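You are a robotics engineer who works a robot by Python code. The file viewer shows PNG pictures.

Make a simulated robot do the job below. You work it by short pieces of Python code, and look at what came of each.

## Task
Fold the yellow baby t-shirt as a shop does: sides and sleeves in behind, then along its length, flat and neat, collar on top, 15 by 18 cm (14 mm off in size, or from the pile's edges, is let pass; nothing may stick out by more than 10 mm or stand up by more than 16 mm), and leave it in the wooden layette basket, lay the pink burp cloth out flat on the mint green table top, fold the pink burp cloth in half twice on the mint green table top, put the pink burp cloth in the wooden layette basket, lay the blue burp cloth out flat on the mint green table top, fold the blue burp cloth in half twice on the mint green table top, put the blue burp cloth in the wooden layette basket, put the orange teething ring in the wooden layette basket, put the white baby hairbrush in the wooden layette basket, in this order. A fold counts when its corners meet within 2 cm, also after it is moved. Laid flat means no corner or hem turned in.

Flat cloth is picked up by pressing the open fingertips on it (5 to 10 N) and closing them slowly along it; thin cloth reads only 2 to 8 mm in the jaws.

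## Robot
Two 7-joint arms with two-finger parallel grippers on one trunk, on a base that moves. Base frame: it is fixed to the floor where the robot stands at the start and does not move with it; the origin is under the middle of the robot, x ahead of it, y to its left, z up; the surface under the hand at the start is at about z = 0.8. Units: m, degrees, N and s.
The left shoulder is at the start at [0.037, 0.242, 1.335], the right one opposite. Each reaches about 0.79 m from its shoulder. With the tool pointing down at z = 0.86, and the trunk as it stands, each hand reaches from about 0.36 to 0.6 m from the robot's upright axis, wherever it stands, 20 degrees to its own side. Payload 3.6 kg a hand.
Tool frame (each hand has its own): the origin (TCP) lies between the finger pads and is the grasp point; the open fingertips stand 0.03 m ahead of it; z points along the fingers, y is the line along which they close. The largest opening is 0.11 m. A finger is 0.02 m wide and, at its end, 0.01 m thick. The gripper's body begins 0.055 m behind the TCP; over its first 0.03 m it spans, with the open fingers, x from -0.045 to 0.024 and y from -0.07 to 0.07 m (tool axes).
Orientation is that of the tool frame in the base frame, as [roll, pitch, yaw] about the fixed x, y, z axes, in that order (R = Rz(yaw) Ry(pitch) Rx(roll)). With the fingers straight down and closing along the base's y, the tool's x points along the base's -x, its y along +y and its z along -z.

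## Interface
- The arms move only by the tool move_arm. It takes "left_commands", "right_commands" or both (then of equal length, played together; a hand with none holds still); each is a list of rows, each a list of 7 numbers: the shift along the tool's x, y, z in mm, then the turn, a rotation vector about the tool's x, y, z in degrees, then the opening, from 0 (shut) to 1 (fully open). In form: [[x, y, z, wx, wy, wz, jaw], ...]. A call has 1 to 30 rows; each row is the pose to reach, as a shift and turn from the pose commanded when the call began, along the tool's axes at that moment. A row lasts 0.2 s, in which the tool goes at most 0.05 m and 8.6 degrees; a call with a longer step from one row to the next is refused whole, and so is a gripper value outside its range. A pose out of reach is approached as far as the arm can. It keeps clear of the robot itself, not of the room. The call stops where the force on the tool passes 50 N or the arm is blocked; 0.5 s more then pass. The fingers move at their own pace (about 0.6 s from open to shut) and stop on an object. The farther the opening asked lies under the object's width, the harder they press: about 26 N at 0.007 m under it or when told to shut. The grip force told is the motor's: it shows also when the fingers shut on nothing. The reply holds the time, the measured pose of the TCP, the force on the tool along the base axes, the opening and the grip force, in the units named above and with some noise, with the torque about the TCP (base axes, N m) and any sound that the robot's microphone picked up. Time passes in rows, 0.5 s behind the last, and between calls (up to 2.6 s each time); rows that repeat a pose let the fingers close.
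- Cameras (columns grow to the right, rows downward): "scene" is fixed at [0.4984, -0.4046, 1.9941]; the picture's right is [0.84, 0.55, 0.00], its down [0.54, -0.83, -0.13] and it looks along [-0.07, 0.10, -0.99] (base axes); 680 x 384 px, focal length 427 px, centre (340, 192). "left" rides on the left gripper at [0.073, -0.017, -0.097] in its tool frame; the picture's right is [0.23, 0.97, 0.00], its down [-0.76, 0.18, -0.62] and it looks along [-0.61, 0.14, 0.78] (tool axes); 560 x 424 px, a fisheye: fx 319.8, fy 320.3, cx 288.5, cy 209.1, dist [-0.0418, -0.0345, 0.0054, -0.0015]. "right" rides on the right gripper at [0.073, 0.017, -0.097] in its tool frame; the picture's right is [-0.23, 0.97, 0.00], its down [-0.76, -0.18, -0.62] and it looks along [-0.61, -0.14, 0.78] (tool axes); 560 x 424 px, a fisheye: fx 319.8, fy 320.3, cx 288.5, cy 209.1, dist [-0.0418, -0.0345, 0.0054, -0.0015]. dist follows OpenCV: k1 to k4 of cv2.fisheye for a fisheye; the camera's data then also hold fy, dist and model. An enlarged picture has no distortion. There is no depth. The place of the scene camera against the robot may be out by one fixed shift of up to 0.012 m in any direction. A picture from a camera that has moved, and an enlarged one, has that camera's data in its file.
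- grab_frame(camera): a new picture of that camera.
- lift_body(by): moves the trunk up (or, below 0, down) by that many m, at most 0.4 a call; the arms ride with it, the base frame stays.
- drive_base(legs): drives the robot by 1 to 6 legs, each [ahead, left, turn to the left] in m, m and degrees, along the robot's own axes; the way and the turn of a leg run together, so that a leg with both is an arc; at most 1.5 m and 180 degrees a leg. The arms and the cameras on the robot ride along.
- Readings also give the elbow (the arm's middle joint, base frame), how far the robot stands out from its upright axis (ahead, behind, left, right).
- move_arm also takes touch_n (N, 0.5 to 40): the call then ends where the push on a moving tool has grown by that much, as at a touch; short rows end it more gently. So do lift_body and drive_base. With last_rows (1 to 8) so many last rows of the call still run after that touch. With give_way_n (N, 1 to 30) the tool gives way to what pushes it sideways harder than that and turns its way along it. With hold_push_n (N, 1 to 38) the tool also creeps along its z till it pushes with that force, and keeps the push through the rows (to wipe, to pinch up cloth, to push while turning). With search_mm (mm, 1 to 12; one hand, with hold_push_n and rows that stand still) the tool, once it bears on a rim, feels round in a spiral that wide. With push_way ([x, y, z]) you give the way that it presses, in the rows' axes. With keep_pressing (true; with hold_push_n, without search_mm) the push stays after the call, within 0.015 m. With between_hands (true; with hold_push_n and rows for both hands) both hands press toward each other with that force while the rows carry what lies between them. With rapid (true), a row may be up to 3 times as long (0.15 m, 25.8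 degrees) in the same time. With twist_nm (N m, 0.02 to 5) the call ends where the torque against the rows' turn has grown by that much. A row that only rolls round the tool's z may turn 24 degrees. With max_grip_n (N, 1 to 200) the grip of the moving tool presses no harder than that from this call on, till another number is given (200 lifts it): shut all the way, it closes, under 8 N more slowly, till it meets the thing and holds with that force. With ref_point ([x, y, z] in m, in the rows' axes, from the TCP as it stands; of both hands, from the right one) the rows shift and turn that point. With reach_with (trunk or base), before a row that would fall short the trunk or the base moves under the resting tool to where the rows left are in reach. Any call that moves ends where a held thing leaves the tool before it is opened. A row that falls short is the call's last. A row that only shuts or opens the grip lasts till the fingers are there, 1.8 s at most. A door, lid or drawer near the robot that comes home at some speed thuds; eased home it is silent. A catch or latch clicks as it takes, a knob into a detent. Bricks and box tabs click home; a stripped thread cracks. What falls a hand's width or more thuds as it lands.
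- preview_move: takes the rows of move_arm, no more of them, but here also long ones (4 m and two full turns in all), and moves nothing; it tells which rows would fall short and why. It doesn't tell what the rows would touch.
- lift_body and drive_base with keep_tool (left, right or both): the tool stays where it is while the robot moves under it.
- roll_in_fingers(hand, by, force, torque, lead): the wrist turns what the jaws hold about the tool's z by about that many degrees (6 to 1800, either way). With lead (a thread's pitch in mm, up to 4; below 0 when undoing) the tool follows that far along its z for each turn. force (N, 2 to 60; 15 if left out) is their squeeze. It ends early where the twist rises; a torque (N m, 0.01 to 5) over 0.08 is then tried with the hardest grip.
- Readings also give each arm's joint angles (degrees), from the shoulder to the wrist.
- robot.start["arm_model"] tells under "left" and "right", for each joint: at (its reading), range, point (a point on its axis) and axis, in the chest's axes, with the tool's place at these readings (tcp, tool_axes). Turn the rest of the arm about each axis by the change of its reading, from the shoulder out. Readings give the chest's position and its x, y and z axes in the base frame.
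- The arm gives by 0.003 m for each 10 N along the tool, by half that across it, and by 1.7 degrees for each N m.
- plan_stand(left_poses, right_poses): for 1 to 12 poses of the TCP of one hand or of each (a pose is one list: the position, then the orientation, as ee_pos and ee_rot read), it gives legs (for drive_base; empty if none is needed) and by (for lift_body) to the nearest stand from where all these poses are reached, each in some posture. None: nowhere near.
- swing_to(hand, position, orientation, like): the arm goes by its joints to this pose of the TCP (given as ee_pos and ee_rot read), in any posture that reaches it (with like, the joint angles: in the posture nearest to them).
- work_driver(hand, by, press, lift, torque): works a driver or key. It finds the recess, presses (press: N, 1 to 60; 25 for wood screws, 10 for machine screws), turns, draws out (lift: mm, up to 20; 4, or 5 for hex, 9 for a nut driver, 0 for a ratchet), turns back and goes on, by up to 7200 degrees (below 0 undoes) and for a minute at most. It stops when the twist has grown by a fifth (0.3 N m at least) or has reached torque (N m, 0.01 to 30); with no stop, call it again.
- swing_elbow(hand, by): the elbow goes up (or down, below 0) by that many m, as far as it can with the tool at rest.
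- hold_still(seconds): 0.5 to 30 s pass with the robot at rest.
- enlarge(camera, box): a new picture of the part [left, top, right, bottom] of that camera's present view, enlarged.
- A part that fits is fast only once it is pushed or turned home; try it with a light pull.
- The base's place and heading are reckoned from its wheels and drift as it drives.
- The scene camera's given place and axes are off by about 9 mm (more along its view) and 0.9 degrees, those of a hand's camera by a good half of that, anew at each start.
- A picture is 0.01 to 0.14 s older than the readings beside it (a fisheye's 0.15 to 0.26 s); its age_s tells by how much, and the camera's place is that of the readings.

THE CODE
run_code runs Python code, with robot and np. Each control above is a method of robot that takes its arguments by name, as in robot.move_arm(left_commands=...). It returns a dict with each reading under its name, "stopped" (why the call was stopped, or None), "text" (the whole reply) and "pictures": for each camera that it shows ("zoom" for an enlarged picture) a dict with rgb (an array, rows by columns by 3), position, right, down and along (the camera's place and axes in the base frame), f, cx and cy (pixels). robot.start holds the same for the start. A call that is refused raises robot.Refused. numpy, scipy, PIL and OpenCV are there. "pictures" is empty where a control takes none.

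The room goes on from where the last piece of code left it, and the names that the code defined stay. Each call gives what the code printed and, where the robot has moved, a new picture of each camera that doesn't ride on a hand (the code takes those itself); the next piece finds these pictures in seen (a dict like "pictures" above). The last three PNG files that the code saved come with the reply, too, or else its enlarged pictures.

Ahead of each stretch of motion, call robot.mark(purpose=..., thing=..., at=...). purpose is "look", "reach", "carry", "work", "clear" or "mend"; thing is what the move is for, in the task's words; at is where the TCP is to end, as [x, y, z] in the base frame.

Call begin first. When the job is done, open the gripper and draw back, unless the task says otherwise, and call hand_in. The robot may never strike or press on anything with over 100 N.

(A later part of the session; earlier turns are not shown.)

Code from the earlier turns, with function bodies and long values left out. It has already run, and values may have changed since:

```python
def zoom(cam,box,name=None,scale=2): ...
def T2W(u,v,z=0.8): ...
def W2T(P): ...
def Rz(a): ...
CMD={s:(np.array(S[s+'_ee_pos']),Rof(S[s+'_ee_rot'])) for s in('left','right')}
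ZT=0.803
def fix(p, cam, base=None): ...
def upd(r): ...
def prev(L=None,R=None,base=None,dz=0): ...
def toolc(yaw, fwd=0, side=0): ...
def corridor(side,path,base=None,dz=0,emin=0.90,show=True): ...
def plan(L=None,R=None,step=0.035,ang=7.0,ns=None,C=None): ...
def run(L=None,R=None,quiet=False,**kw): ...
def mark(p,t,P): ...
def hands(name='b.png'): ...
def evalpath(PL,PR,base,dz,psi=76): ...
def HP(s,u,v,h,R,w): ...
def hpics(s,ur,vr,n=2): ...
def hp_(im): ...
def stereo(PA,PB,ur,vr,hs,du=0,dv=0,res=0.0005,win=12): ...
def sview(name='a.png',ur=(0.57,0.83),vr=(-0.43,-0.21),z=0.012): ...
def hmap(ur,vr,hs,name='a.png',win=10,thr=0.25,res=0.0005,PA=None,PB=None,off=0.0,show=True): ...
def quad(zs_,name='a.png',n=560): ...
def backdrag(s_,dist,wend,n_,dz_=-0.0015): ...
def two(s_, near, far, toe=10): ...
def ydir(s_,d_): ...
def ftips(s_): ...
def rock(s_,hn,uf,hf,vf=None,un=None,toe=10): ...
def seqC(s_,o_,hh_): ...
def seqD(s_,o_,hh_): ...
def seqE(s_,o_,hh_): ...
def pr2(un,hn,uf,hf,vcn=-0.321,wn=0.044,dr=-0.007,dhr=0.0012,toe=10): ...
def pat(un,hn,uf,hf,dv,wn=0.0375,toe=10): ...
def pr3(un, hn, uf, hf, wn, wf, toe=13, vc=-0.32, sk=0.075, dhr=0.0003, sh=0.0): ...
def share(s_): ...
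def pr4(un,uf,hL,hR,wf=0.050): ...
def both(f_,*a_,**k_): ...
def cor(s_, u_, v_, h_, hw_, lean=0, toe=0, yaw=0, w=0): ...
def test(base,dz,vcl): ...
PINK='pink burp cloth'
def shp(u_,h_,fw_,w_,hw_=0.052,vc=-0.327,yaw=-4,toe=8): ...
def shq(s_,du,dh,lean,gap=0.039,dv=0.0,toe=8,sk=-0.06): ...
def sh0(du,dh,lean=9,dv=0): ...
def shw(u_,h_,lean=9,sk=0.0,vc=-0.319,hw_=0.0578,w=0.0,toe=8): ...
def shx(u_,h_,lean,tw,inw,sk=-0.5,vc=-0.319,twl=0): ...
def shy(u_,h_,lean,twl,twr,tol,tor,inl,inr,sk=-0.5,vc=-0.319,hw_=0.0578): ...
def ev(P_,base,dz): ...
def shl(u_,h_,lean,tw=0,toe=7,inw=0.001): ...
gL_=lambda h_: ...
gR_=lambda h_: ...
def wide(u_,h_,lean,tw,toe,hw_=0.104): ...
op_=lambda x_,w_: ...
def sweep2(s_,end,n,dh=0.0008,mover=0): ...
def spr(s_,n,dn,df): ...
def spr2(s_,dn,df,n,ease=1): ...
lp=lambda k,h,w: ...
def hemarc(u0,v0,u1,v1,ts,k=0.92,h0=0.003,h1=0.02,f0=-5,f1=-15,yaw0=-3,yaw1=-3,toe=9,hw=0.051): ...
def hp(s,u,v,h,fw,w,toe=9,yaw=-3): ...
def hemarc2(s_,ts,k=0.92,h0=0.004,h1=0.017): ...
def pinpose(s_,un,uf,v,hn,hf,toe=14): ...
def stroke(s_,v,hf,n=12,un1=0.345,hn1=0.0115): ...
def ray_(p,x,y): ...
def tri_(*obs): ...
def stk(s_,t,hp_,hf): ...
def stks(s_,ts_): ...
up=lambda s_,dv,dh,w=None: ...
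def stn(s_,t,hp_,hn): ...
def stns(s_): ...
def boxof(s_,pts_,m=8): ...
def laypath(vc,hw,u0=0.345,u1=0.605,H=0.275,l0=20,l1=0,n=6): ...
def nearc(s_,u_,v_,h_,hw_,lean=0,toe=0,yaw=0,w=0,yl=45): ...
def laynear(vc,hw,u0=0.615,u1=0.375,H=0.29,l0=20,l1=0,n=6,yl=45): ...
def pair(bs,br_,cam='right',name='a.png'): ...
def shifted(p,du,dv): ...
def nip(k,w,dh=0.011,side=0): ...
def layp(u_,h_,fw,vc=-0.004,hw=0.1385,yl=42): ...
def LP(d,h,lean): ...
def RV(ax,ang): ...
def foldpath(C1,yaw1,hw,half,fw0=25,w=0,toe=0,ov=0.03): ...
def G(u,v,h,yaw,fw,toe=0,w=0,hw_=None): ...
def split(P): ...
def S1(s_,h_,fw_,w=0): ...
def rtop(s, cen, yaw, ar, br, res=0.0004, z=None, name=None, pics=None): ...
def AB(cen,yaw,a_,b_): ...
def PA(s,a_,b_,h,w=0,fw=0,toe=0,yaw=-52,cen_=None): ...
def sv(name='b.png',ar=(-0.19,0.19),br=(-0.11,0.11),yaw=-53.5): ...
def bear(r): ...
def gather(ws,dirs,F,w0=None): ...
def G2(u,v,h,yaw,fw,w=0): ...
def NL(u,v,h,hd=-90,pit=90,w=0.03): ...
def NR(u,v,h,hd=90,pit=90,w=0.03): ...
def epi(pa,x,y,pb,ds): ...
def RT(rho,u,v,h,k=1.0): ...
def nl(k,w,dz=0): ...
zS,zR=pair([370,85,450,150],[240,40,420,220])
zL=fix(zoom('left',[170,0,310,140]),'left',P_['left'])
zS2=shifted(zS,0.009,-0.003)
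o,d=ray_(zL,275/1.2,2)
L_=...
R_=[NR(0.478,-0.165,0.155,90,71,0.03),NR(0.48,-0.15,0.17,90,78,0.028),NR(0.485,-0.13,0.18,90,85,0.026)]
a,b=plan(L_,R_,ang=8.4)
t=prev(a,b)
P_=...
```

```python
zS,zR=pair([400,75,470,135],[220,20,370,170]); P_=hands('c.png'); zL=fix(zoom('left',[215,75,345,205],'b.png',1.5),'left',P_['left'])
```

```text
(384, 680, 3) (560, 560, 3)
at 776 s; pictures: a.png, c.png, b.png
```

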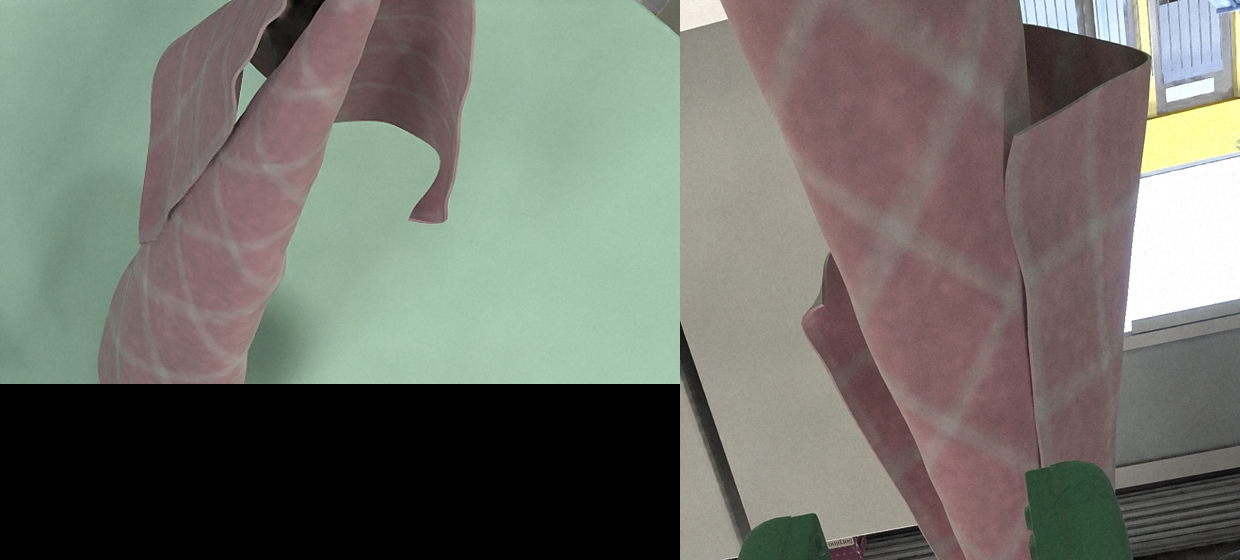

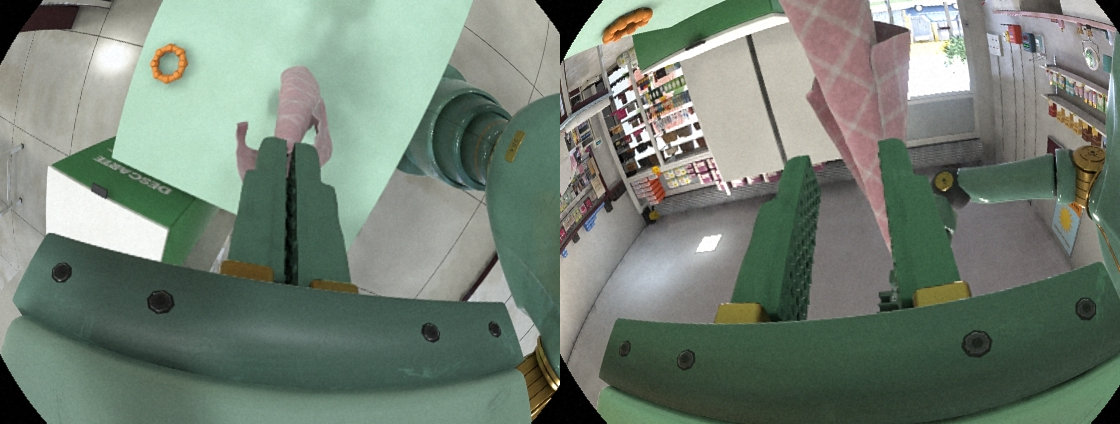

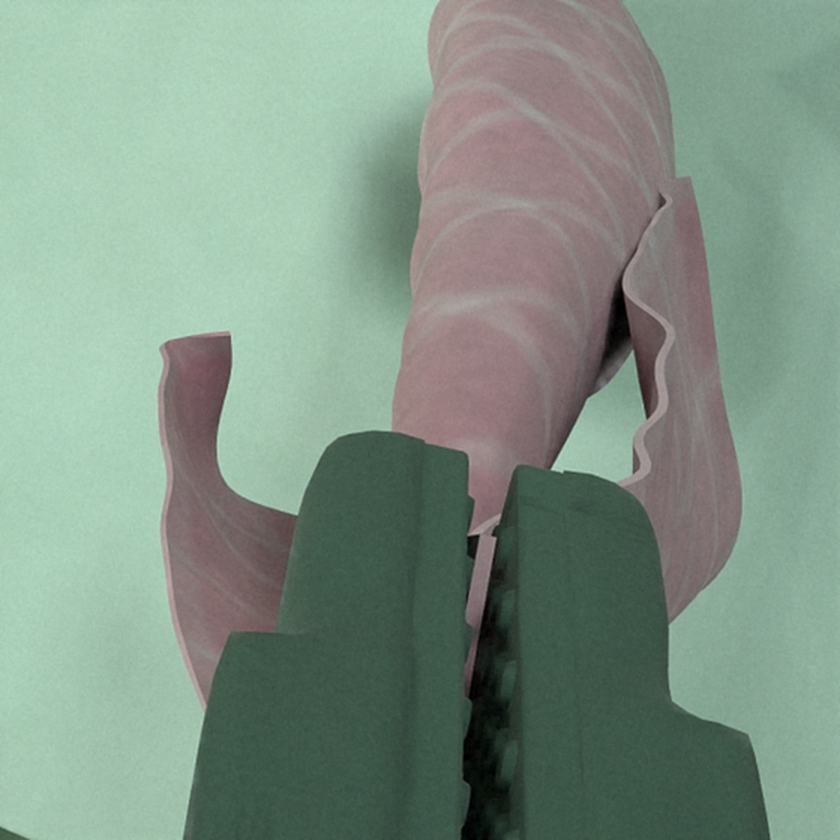

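```python
zS2=shifted(zS,0.009,-0.003)
print('tip',tri_((zS2,409,220),(zL,230/1.5,333/1.5)),tri_((zS2,409,220),(zR,150,253)),tri_((zL,230/1.5,333/1.5),(zR,150,253)))
print('bend',tri_((zS2,445,221),(zR,122,318)),tri_((zL,160/1.5,345/1.5),(zR,122,318)))
print('X',tri_((zS2,142,243),(zR,335,137)))
for nm,(x,y) in {'lower edge':(438,155),'lower edge2':(390,123)}.items():
    o,d=ray_(zS2,x,y); print(nm,[np.round(W2T(o+d*(ZT+h_-o[2])/d[2])-[0,0,ZT],3) for h_ in(0.15,0.14)])
for hd in(85,95,105):
    print(hd,evalpath(None,[NR(0.52,0.10,0.16,hd,85)],None,0),evalpath(None,[NR(0.50,0.05,0.16,hd,85)],None,0))
```

```text
tip (array([0.5348, 0.0947, 0.1754]), np.float64(0.0008)) (array([0.5299, 0.0983, 0.167 ]), np.float64(0.004)) (array([0.5311, 0.0977, 0.1678]), np.float64(0.0054))
bend (array([0.5433, 0.099 , 0.186 ]), np.float64(0.0015)) (array([0.5442, 0.1015, 0.1868]), np.float64(0.0019))
X (array([0.461 , 0.0303, 0.1409]), np.float64(0.0012))
lower edge [array([0.525, 0.132, 0.15 ]), array([0.524, 0.136, 0.14 ])]
lower edge2 [array([0.502, 0.129, 0.15 ]), array([0.502, 0.133, 0.14 ])]
85 (12, 9, 68, np.float64(0.26)) (17, 9, 80, np.float64(0.236))
95 (3, 9, 53, np.float64(0.277)) (7, 9, 68, np.float64(0.254))
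105 (4, 9, 27, np.float64(0.297)) (-1, 9, 52, np.float64(0.274))
at 776 s; pictures: none, as the robot has not moved
```

```python
L_=[HP('left',0.465,0.02,0.432,Rz(-24)@toolc(-258,10,-12),0)]
est=np.array([0.465,0.02])+Rz(-24)[:2,:2]@np.array([0.058,0.049]); print(est)
hd=80; dn=np.array([np.cos(np.radians(hd)),np.sin(np.radians(hd))])
q=est-dn*0.055; R_=[NR(0.52,-0.10,0.18,84,86,0.028),NR(q[0],q[1],0.183,hd,88,0.03)]
a,b=plan([L_[0],L_[0]],R_,ns=[6,4]); t=prev(a,b); print(len(a),t,evalpath(a,b,None,0))
if t.startswith('every'):
    mark('reach',PINK,b[-1][0]); run(a,b); P_=hands()
```

```text
[0.5379 0.0412]
10 every row is in reach (8, np.float64(0.219), 83, np.float64(0.218))
t 778.8 stopped: None
 left: tip uvh [0.4656 0.0204 0.4272] F [0.1, -0.2, -0.5] w 0.0019 g 25.6 q [ 104   25  -55   93  158 -145 -151] elbow [0.36 0.29 1.26]
 right: tip uvh [ 0.5286 -0.0127  0.1811] F [-2.8, -1.5, 2.4] w 0.0298 g 0.0 q [ 39  16 -38  84 124 -55 -60] elbow [ 0.24 -0.38  0.97]
 base [-0.    -0.065] -0.6 chest z 1.2152
  ["left joints allow a turn about the tool's z of: [30.0, -360.0]", "right joints allow a turn about the tool's z of: [260.0, -120.0]"]
at 779 s; pictures: scene, b.png
```

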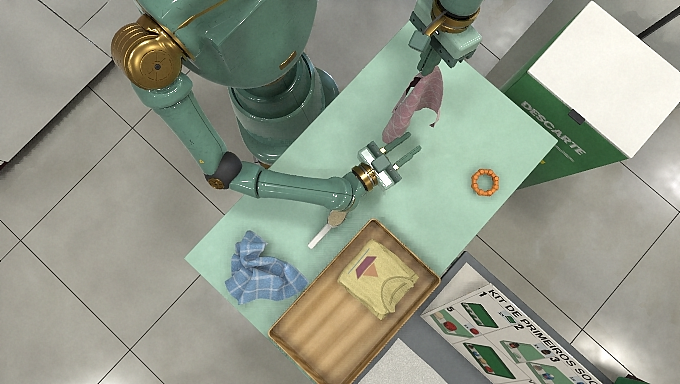

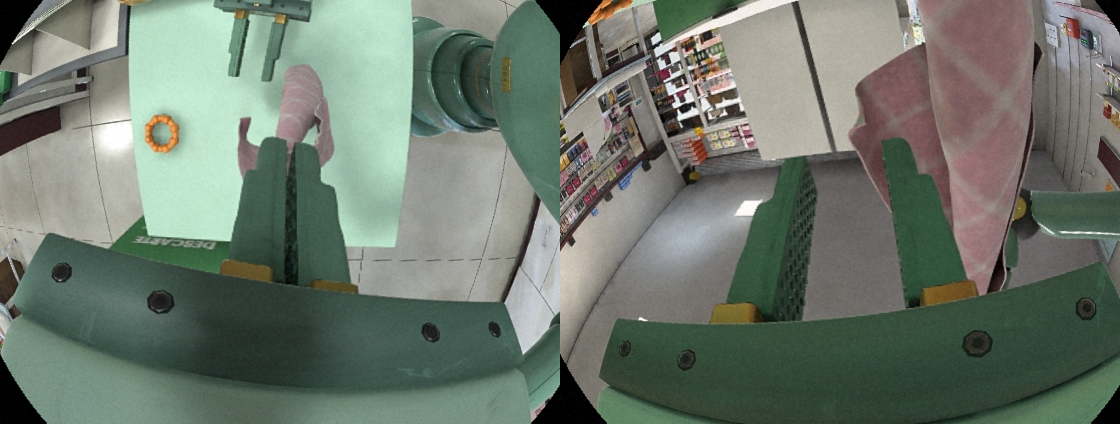

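```python
zS,zR=pair([395,85,465,145],[200,40,380,220]); P_=hands('c.png'); zL=fix(zoom('left',[215,75,345,205],'b.png',1.5),'left',P_['left'])
```

```text
(384, 680, 3) (560, 560, 3)
at 780 s; pictures: a.png, c.png, b.png
```

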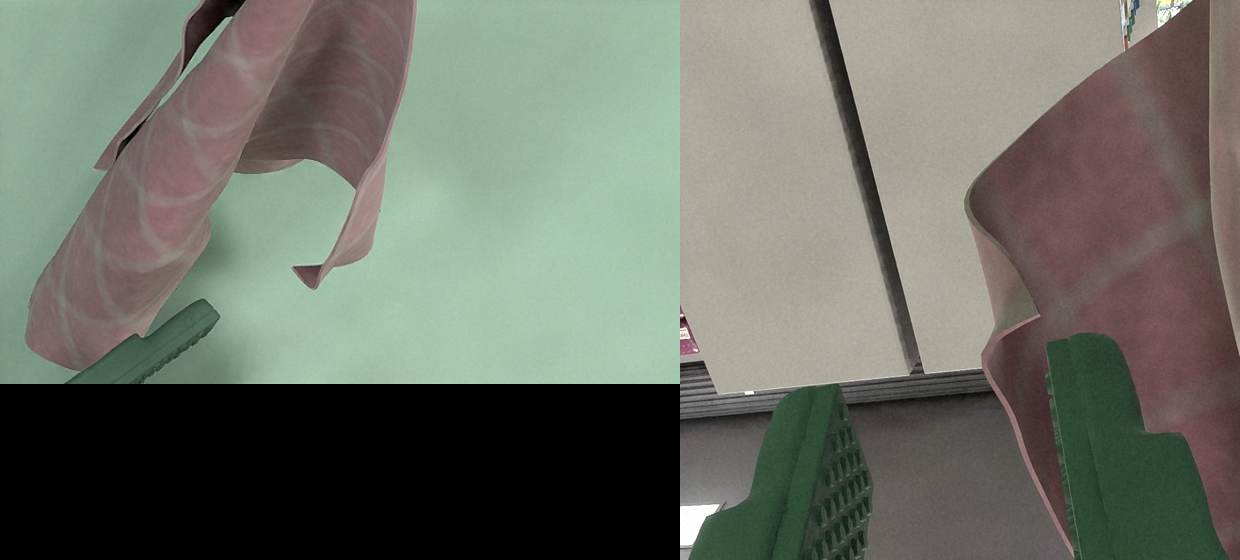

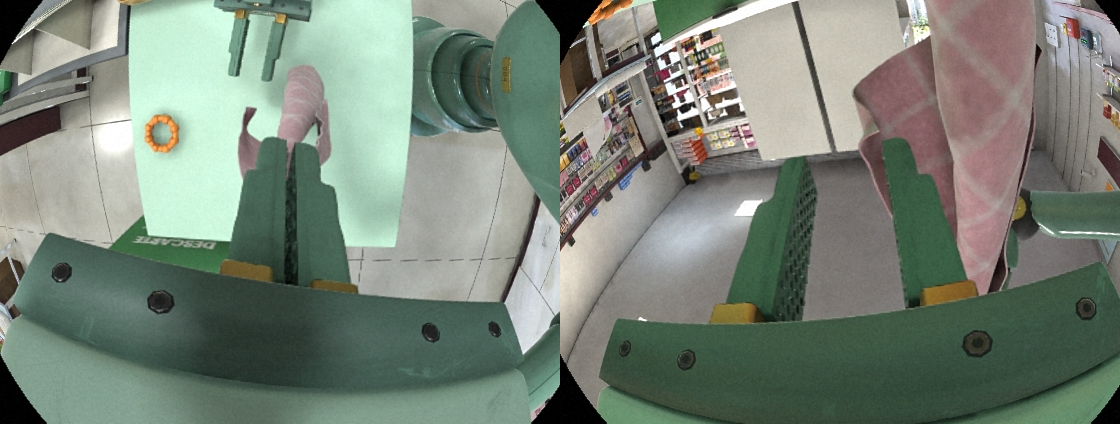

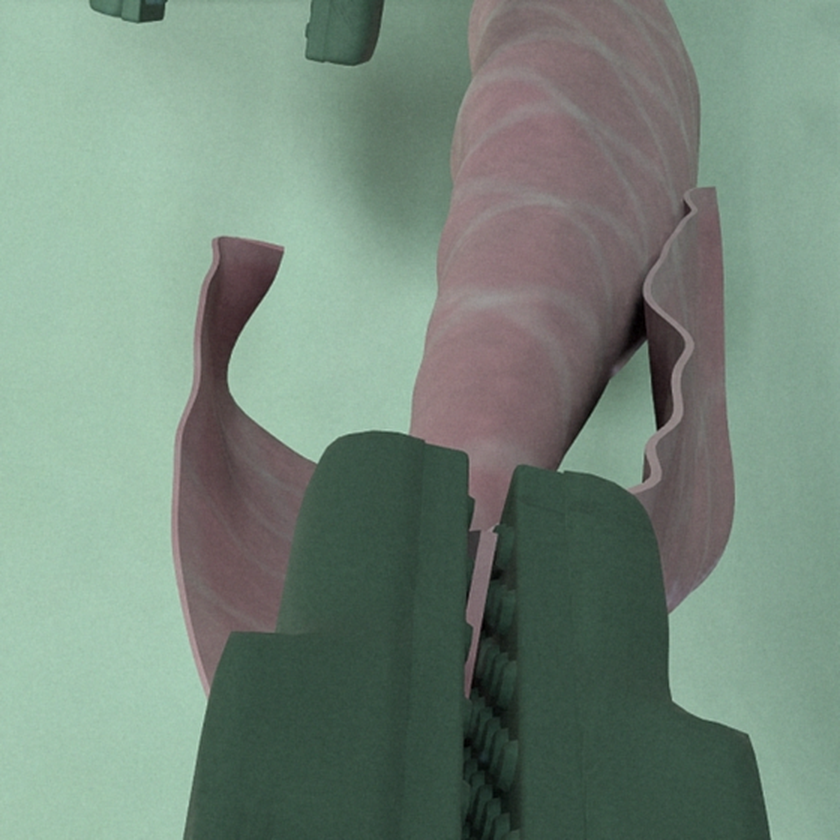

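```python
upd(robot.hold_still(seconds=3))
zS,zR=pair([395,85,465,145],[200,40,380,220]); P_=hands('c.png'); zL=fix(zoom('left',[215,75,345,205],'b.png',1.5),'left',P_['left'])
```

```text
(384, 680, 3) (560, 560, 3)
at 783 s; pictures: scene, a.png, c.png, b.png
```

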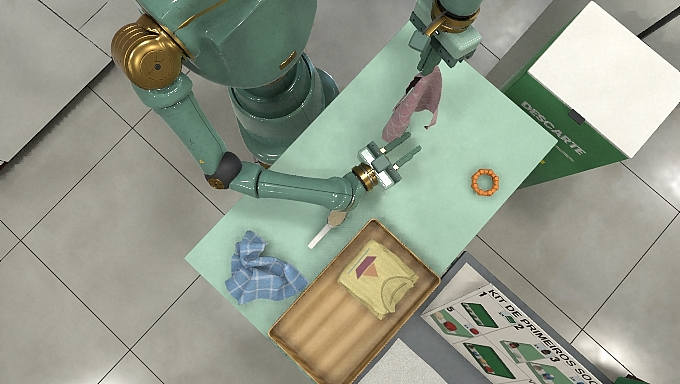

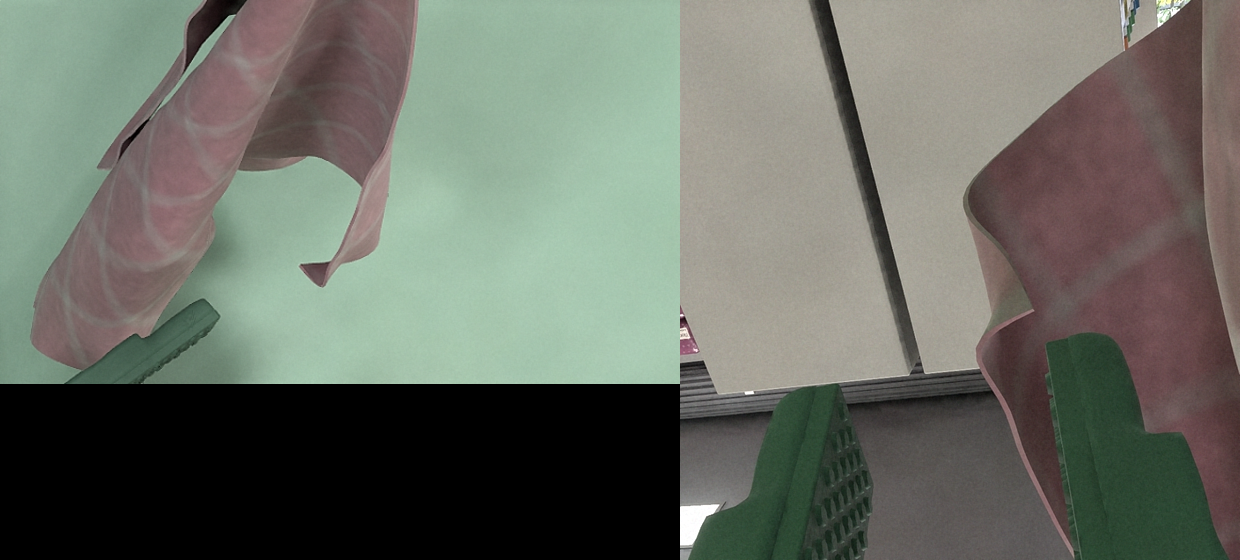

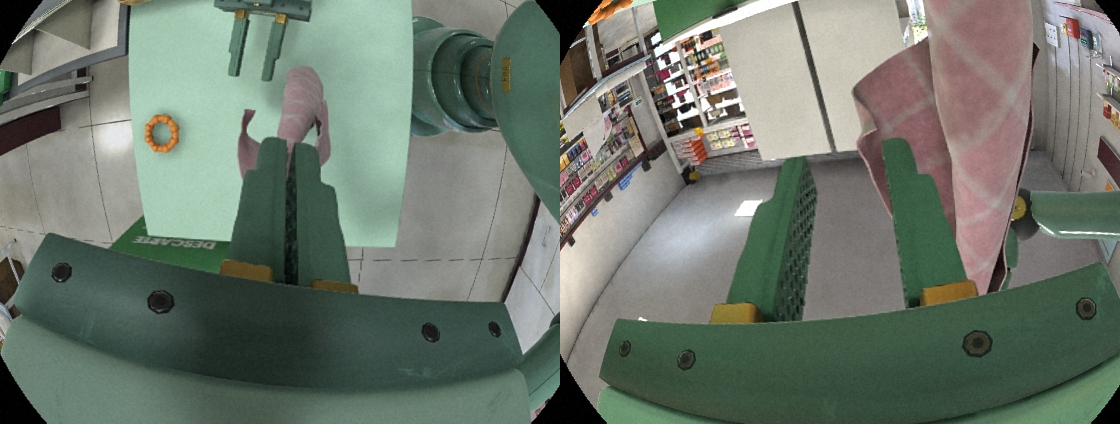

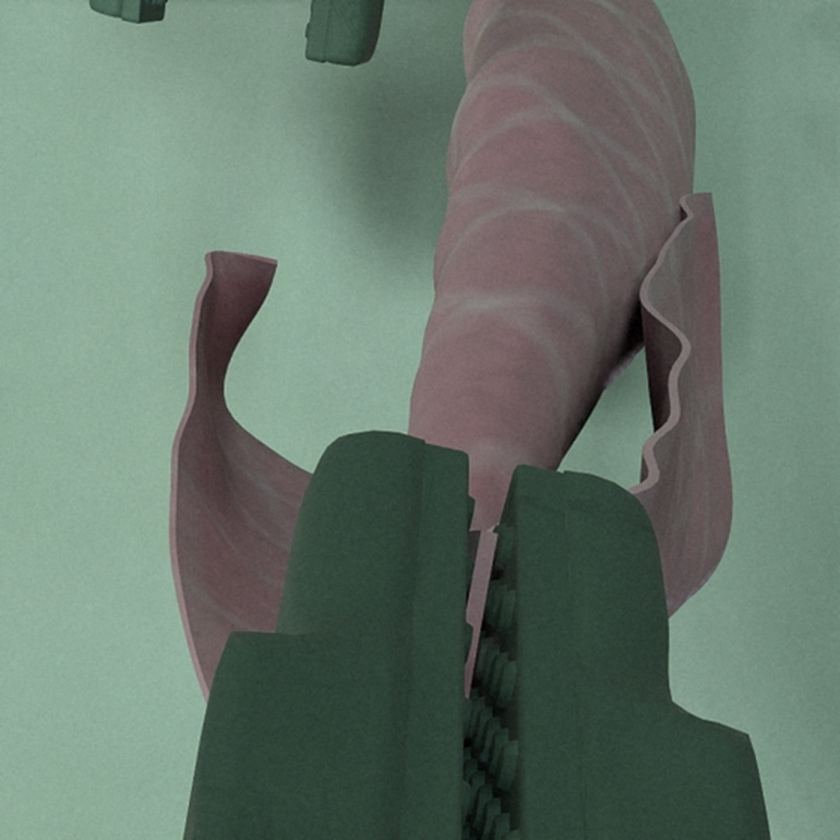

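```python
zS2=shifted(zS,0.009,-0.003); p,R=CMD['right']
def inT(X): return np.round(R.T@(T2W(X[0],X[1],ZT+X[2])-p-0.03*R[:,2]),4)
for nm,o in {'tip':((zS2,301,265),(zR,352,310)),'tipL':((zL,276/1.5,262/1.5),(zR,352,310)),'bend':((zS2,323,287),(zR,298,352)),'bendL':((zL,208/1.5,254/1.5),(zR,298,352)),'lowedge':((zS2,362,190),(zR,285,200))}.items():
    X,e_=tri_(*o); print(nm,X,e_,inT(X))
```

```text
tip [0.5219 0.0244 0.1815] 0.0015 [-0.0017  0.0132  0.0353]
tipL [0.5224 0.0262 0.1828] 0.0016 [-0.003   0.013   0.0371]
bend [0.5337 0.0216 0.1877] 0.0016 [-0.0078  0.0011  0.0344]
bendL [0.5345 0.0245 0.1896] 0.0017 [-0.0098  0.0008  0.0373]
lowedge [0.5294 0.0633 0.1708] 0.009 [0.0077 0.0127 0.0752]
at 783 s; pictures: none, as the robot has not moved
```

```python
T0=p+R@np.array([-0.005,0.005,0.054])
rows=[(p+(T0-p)*k,R,0.03/0.11) for k in(0.25,0.5,0.75,0.92,1)]
mark('reach',PINK,T0); run(None,rows,quiet=True); z0=zoom('right',[198,60,378,240]); z1=zoom('left',[215,75,345,205])
quad([z0,z1],'a.png',700)
```

```text
at 785 s; pictures: scene, a.png
```

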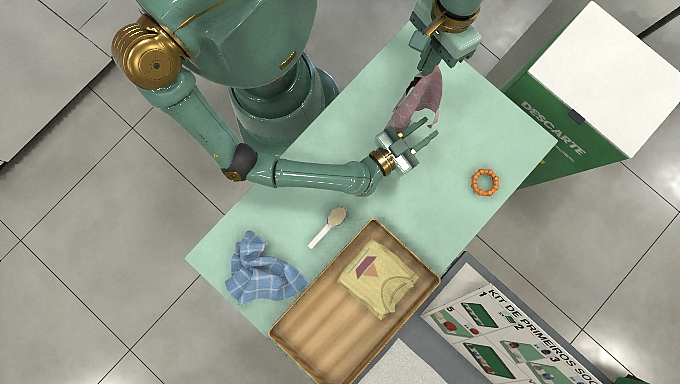

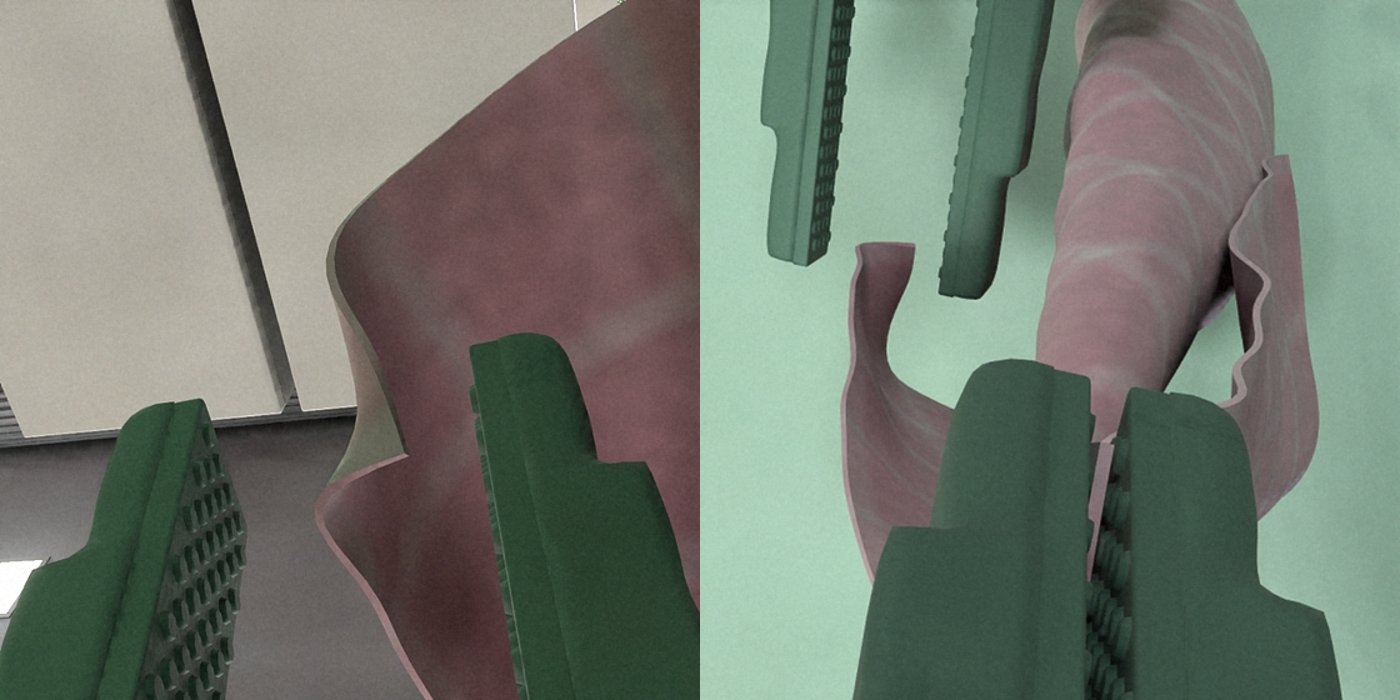

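```python
P_=hands('c.png'); z0=fix(zoom('right',[198,60,378,240]),'right',P_['right']); z1=fix(zoom('left',[215,75,345,205]),'left',P_['left']); quad([z0,z1],'a.png',700)
```

```text
at 785 s; pictures: c.png, a.png
```

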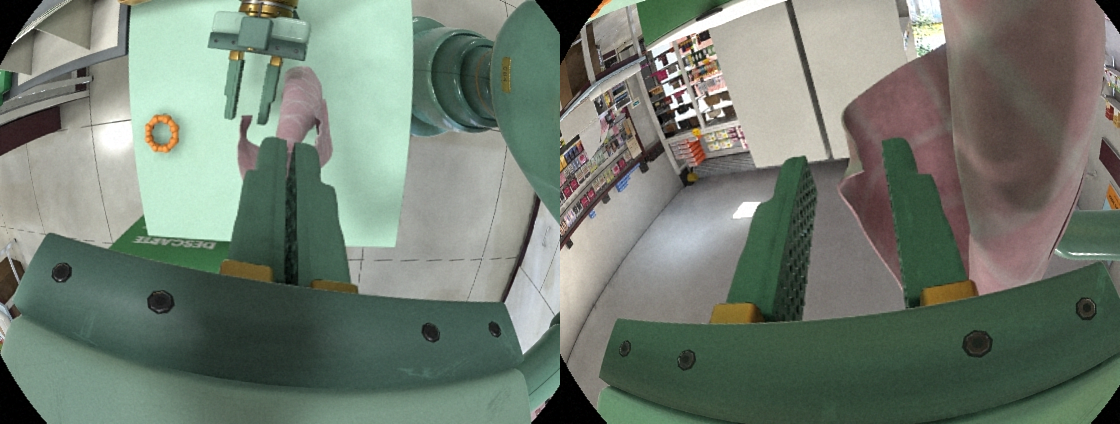

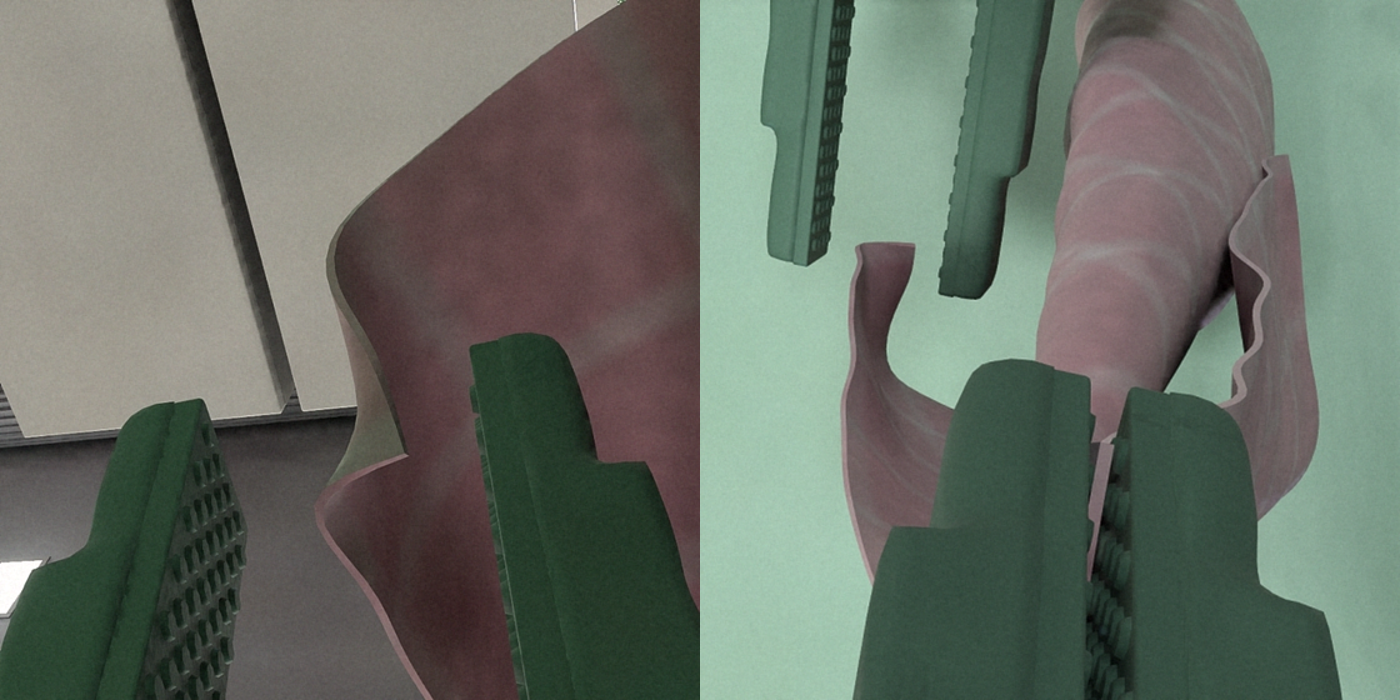

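```python
p,R=CMD['right']
X,e_=tri_((z0,408*0.8,457*0.8),(z1,214*0.8,244*0.8)); Xb,_=tri_((z0,317*0.8,510*0.8),(z1,158*0.8,244*0.8)); Xf,_=tri_((z0,470*0.8,347*0.8),(z1,252*0.8,297*0.8)); print(inT(X),inT(Xb),'finger',inT(Xf),e_)
adv=float(np.clip(inT(X)[2]+0.018,0,0.012)); x0=float(np.clip(inT(X)[0]-0.003,-0.005,0.005)); print(adv,x0)
def rr(x,y,z,w): return (p+R@np.array([x,y,z]),R,w/0.11)
rows=[rr(x0,0,adv,0.03),rr(x0+0.001,-0.001,adv,0.022),rr(x0+0.003,-0.003,adv,0.014),rr(x0+0.004,-0.004,adv,0.0),rr(x0+0.004,-0.004,adv,0.0)]
mark('reach',PINK,rows[-1][0]); run(None,rows); z0=zoom('right',[198,60,378,240]); z1=zoom('left',[215,75,345,205]); quad([z0,z1],'a.png',700)
```

```text
[ 0.0009  0.0055 -0.0101] [-0.0054 -0.0069 -0.0085] finger [0.0074 0.0151 0.0016] 0.0016
0.007899999999999999 -0.0021000000000000003
t 785.7 stopped: None
 left: tip uvh [0.4657 0.0208 0.427 ] F [0.1, 0.0, -0.5] w 0.0019 g 26.0 q [ 104   25  -55   93  158 -145 -151] elbow [0.36 0.29 1.26]
 right: tip uvh [0.5385 0.0481 0.1815] F [-2.7, -1.3, 3.1] w 0.0019 g 26.0 q [ 42   7 -40  76 119 -52 -61] elbow [ 0.26 -0.33  0.97]
 base [-0.    -0.065] -0.6 chest z 1.2151
  ["right joints allow a turn about the tool's z of: [260.0, -120.0]"]
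at 786 s; pictures: scene, a.png
```

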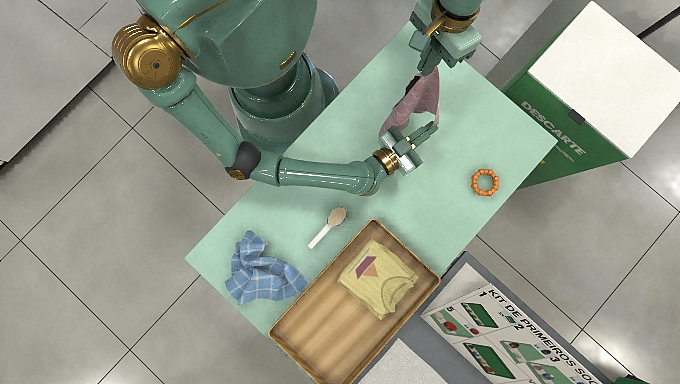

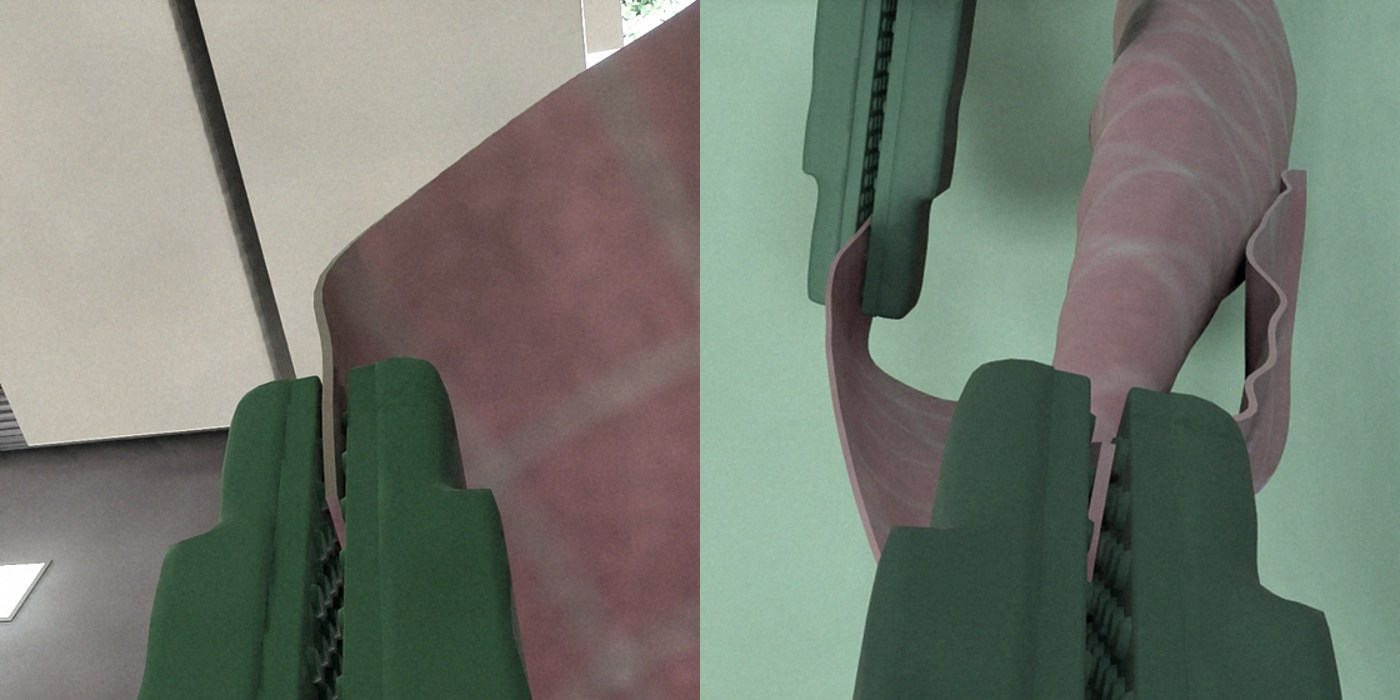

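```python
R_=[NR(0.535,-0.01,0.215,84,70,0),HP('right',0.51,-0.10,0.34,toolc(90,8,35),0),HP('right',0.48,-0.07,0.425,toolc(90,15,15),0),HP('right',0.48,-0.065,0.43,toolc(90,15,15),0),HP('right',0.48,-0.065,0.43,toolc(90,15,15),0),HP('right',0.48,-0.065,0.43,toolc(90,15,15),0)]
L_=[HP('left',0.465,0.07,0.41,toolc(-280,10,-10),0),HP('left',0.47,0.12,0.33,toolc(-275,8,-10),0),HP('left',0.475,0.10,0.235,toolc(-268,5,-12),0),HP('left',0.475,0.115,0.25,toolc(-255,5,-14),0.03),HP('left',0.46,0.15,0.22,toolc(-165,5,-40),0.03),NL(0.455,0.10,0.18,-76,80,0.03)]
a,b=plan(L_,R_,ang=8.4); t=prev(a[:30],b[:30]); print(len(a),t,evalpath(a,b,None,0))
print([round(float(np.linalg.norm(x[0]+0.03*x[1][:,2]-y[0]-0.03*y[1][:,2])),3) for x,y in zip(a,b)]); print([round(float(y[2]),2) for y in a])
corridor('left',a[14::4]+[a[-1]])
```

```text
37 every row is in reach (11, np.float64(0.097), 81, np.float64(0.187))
[0.239, 0.227, 0.221, 0.198, 0.185, 0.185, 0.199, 0.224, 0.217, 0.228, 0.256, 0.256, 0.256, 0.26, 0.264, 0.268, 0.272, 0.275, 0.279, 0.283, 0.287, 0.291, 0.294, 0.298, 0.302, 0.301, 0.301, 0.3, 0.3, 0.299, 0.299, 0.299, 0.299, 0.299, 0.3, 0.301, 0.302]
[0.0, 0.0, 0.0, 0.0, 0.0, 0.0, 0.0, 0.0, 0.0, 0.0, 0.0, 0.14, 0.27, 0.27, 0.27, 0.27, 0.27, 0.27, 0.27, 0.27, 0.27, 0.27, 0.27, 0.27, 0.27, 0.27, 0.27, 0.27, 0.27, 0.27, 0.27, 0.27, 0.27, 0.27, 0.27, 0.27, 0.27]
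 b- psi   44.. 104 best   60 m 31 q=[  70   45  -46  108  133 -128 -139] | b+ psi   48.. 128 best   68 m 36 q=[  77   49  -56  108 -128  117  -44] |
 b- psi   36.. 120 best   68 m 31 q=[  72   54  -54  107  133 -108 -128] | b+ psi   40.. 120 best   60 m 37 q=[  64   50  -43  107 -125  117  -21] |
 b- psi   24.. 116 best   60 m 32 q=[  55   55  -36  108  132 -105 -106] | b+ psi   32.. 116 best   52 m 36 q=[  49   50  -27  108 -124  115    4] |
 b- psi   16.. 108 best   48 m 31 q=[  39   48  -18  106  133 -109  -82] | b+ psi   20.. 116 best   40 m 38 q=[  37   42  -11  106 -126  118   24] |
 b- psi    4..  92 best   36 m 29 q=[  28   37   -6  103  135 -109  -61] | b+ psi    8.. 116 best   32 m 41 q=[  28   34   -3  103 -120  114   46] |
 b- psi  -12.. 120 best   20 m 32 q=[  18   23    7  104  132 -110  -40] | b+ psi   -8.. 120 best   20 m 40 q=[  18   23    7  104 -119  110   70] |
 b- psi  -20.. 120 best   12 m 36 q=[  14   15   13  105  128 -108  -30] | b+ psi  -12.. 120 best   16 m 39 q=[  14   18   10  105 -117  104   83] |
at 786 s; pictures: scene
```

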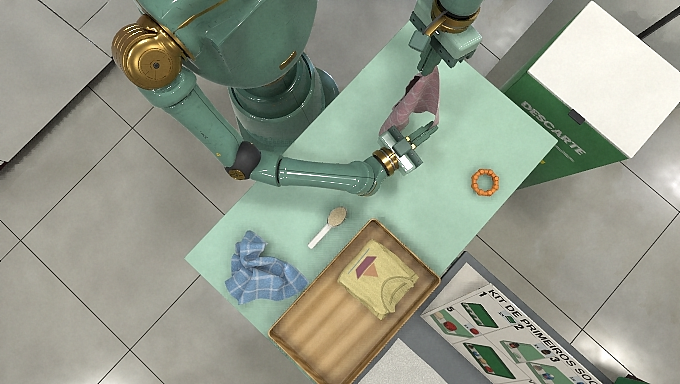

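```python
L_=[HP('left',0.465,0.07,0.41,toolc(-280,10,-10),0),HP('left',0.47,0.11,0.35,toolc(-275,8,-12),0),HP('left',0.475,0.11,0.30,toolc(-268,5,-18),0),HP('left',0.475,0.125,0.31,toolc(-255,5,-20),0.03),HP('left',0.46,0.16,0.24,toolc(-165,5,-42),0.03),NL(0.455,0.10,0.18,-76,80,0.03)]
a,b=plan(L_,R_,ang=8.4); t=prev(a[:30],b[:30]); print(len(a),t,evalpath(a,b,None,0))
if t.startswith('every'):
    mark('mend',PINK,a[-1][0]); run(a,b); P_=hands(); zoom('scene',[330,60,470,190],'a.png')
```

```text
36 every row is in reach (8, np.float64(0.109), 81, np.float64(0.187))
t 795.2 stopped: None
 left: tip uvh [0.4554 0.1005 0.1746] F [0.4, 0.2, -0.2] w 0.0304 g 0.1 q [ 27  61 -38 105 154 -51 -75] elbow [0.15 0.44 1.06]
 right: tip uvh [ 0.4807 -0.0654  0.4264] F [-1.6, 0.4, 1.2] w 0.0019 g 25.8 q [ 118   18  -76   91  137 -111   21] elbow [ 0.34 -0.38  1.33]
 base [-0.    -0.065] -0.6 chest z 1.2152
  ["left joints allow a turn about the tool's z of: [170.0, -250.0]", "right joints allow a turn about the tool's z of: [190.0, -230.0]"]
at 796 s; pictures: scene, b.png, a.png
```

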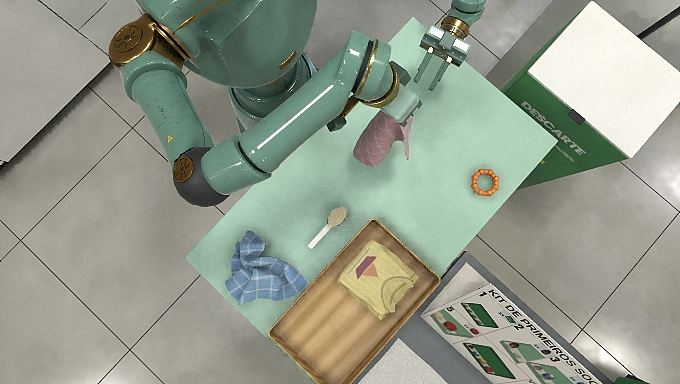

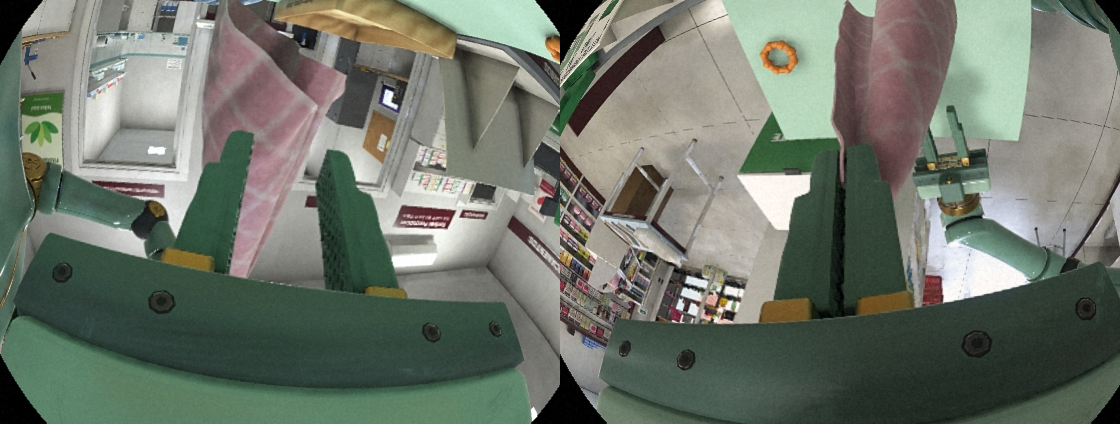

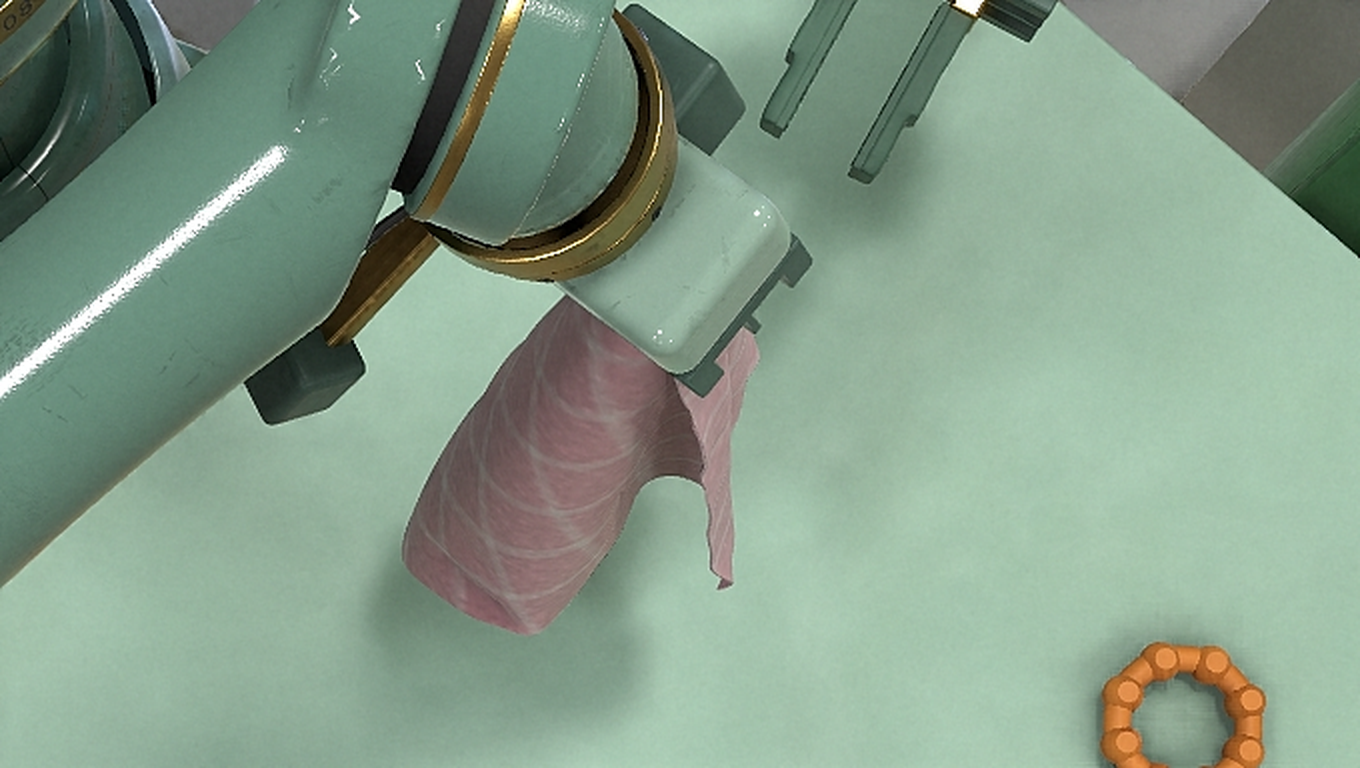

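```python
zS,zL=pair([350,105,430,175],[190,0,370,180],cam='left'); P_=hands('c.png'); zR=fix(zoom('right',[255,0,415,160],'b.png',1.3),'right',P_['right'])
```

```text
(384, 680, 3) (560, 560, 3)
at 796 s; pictures: a.png, c.png, b.png
```

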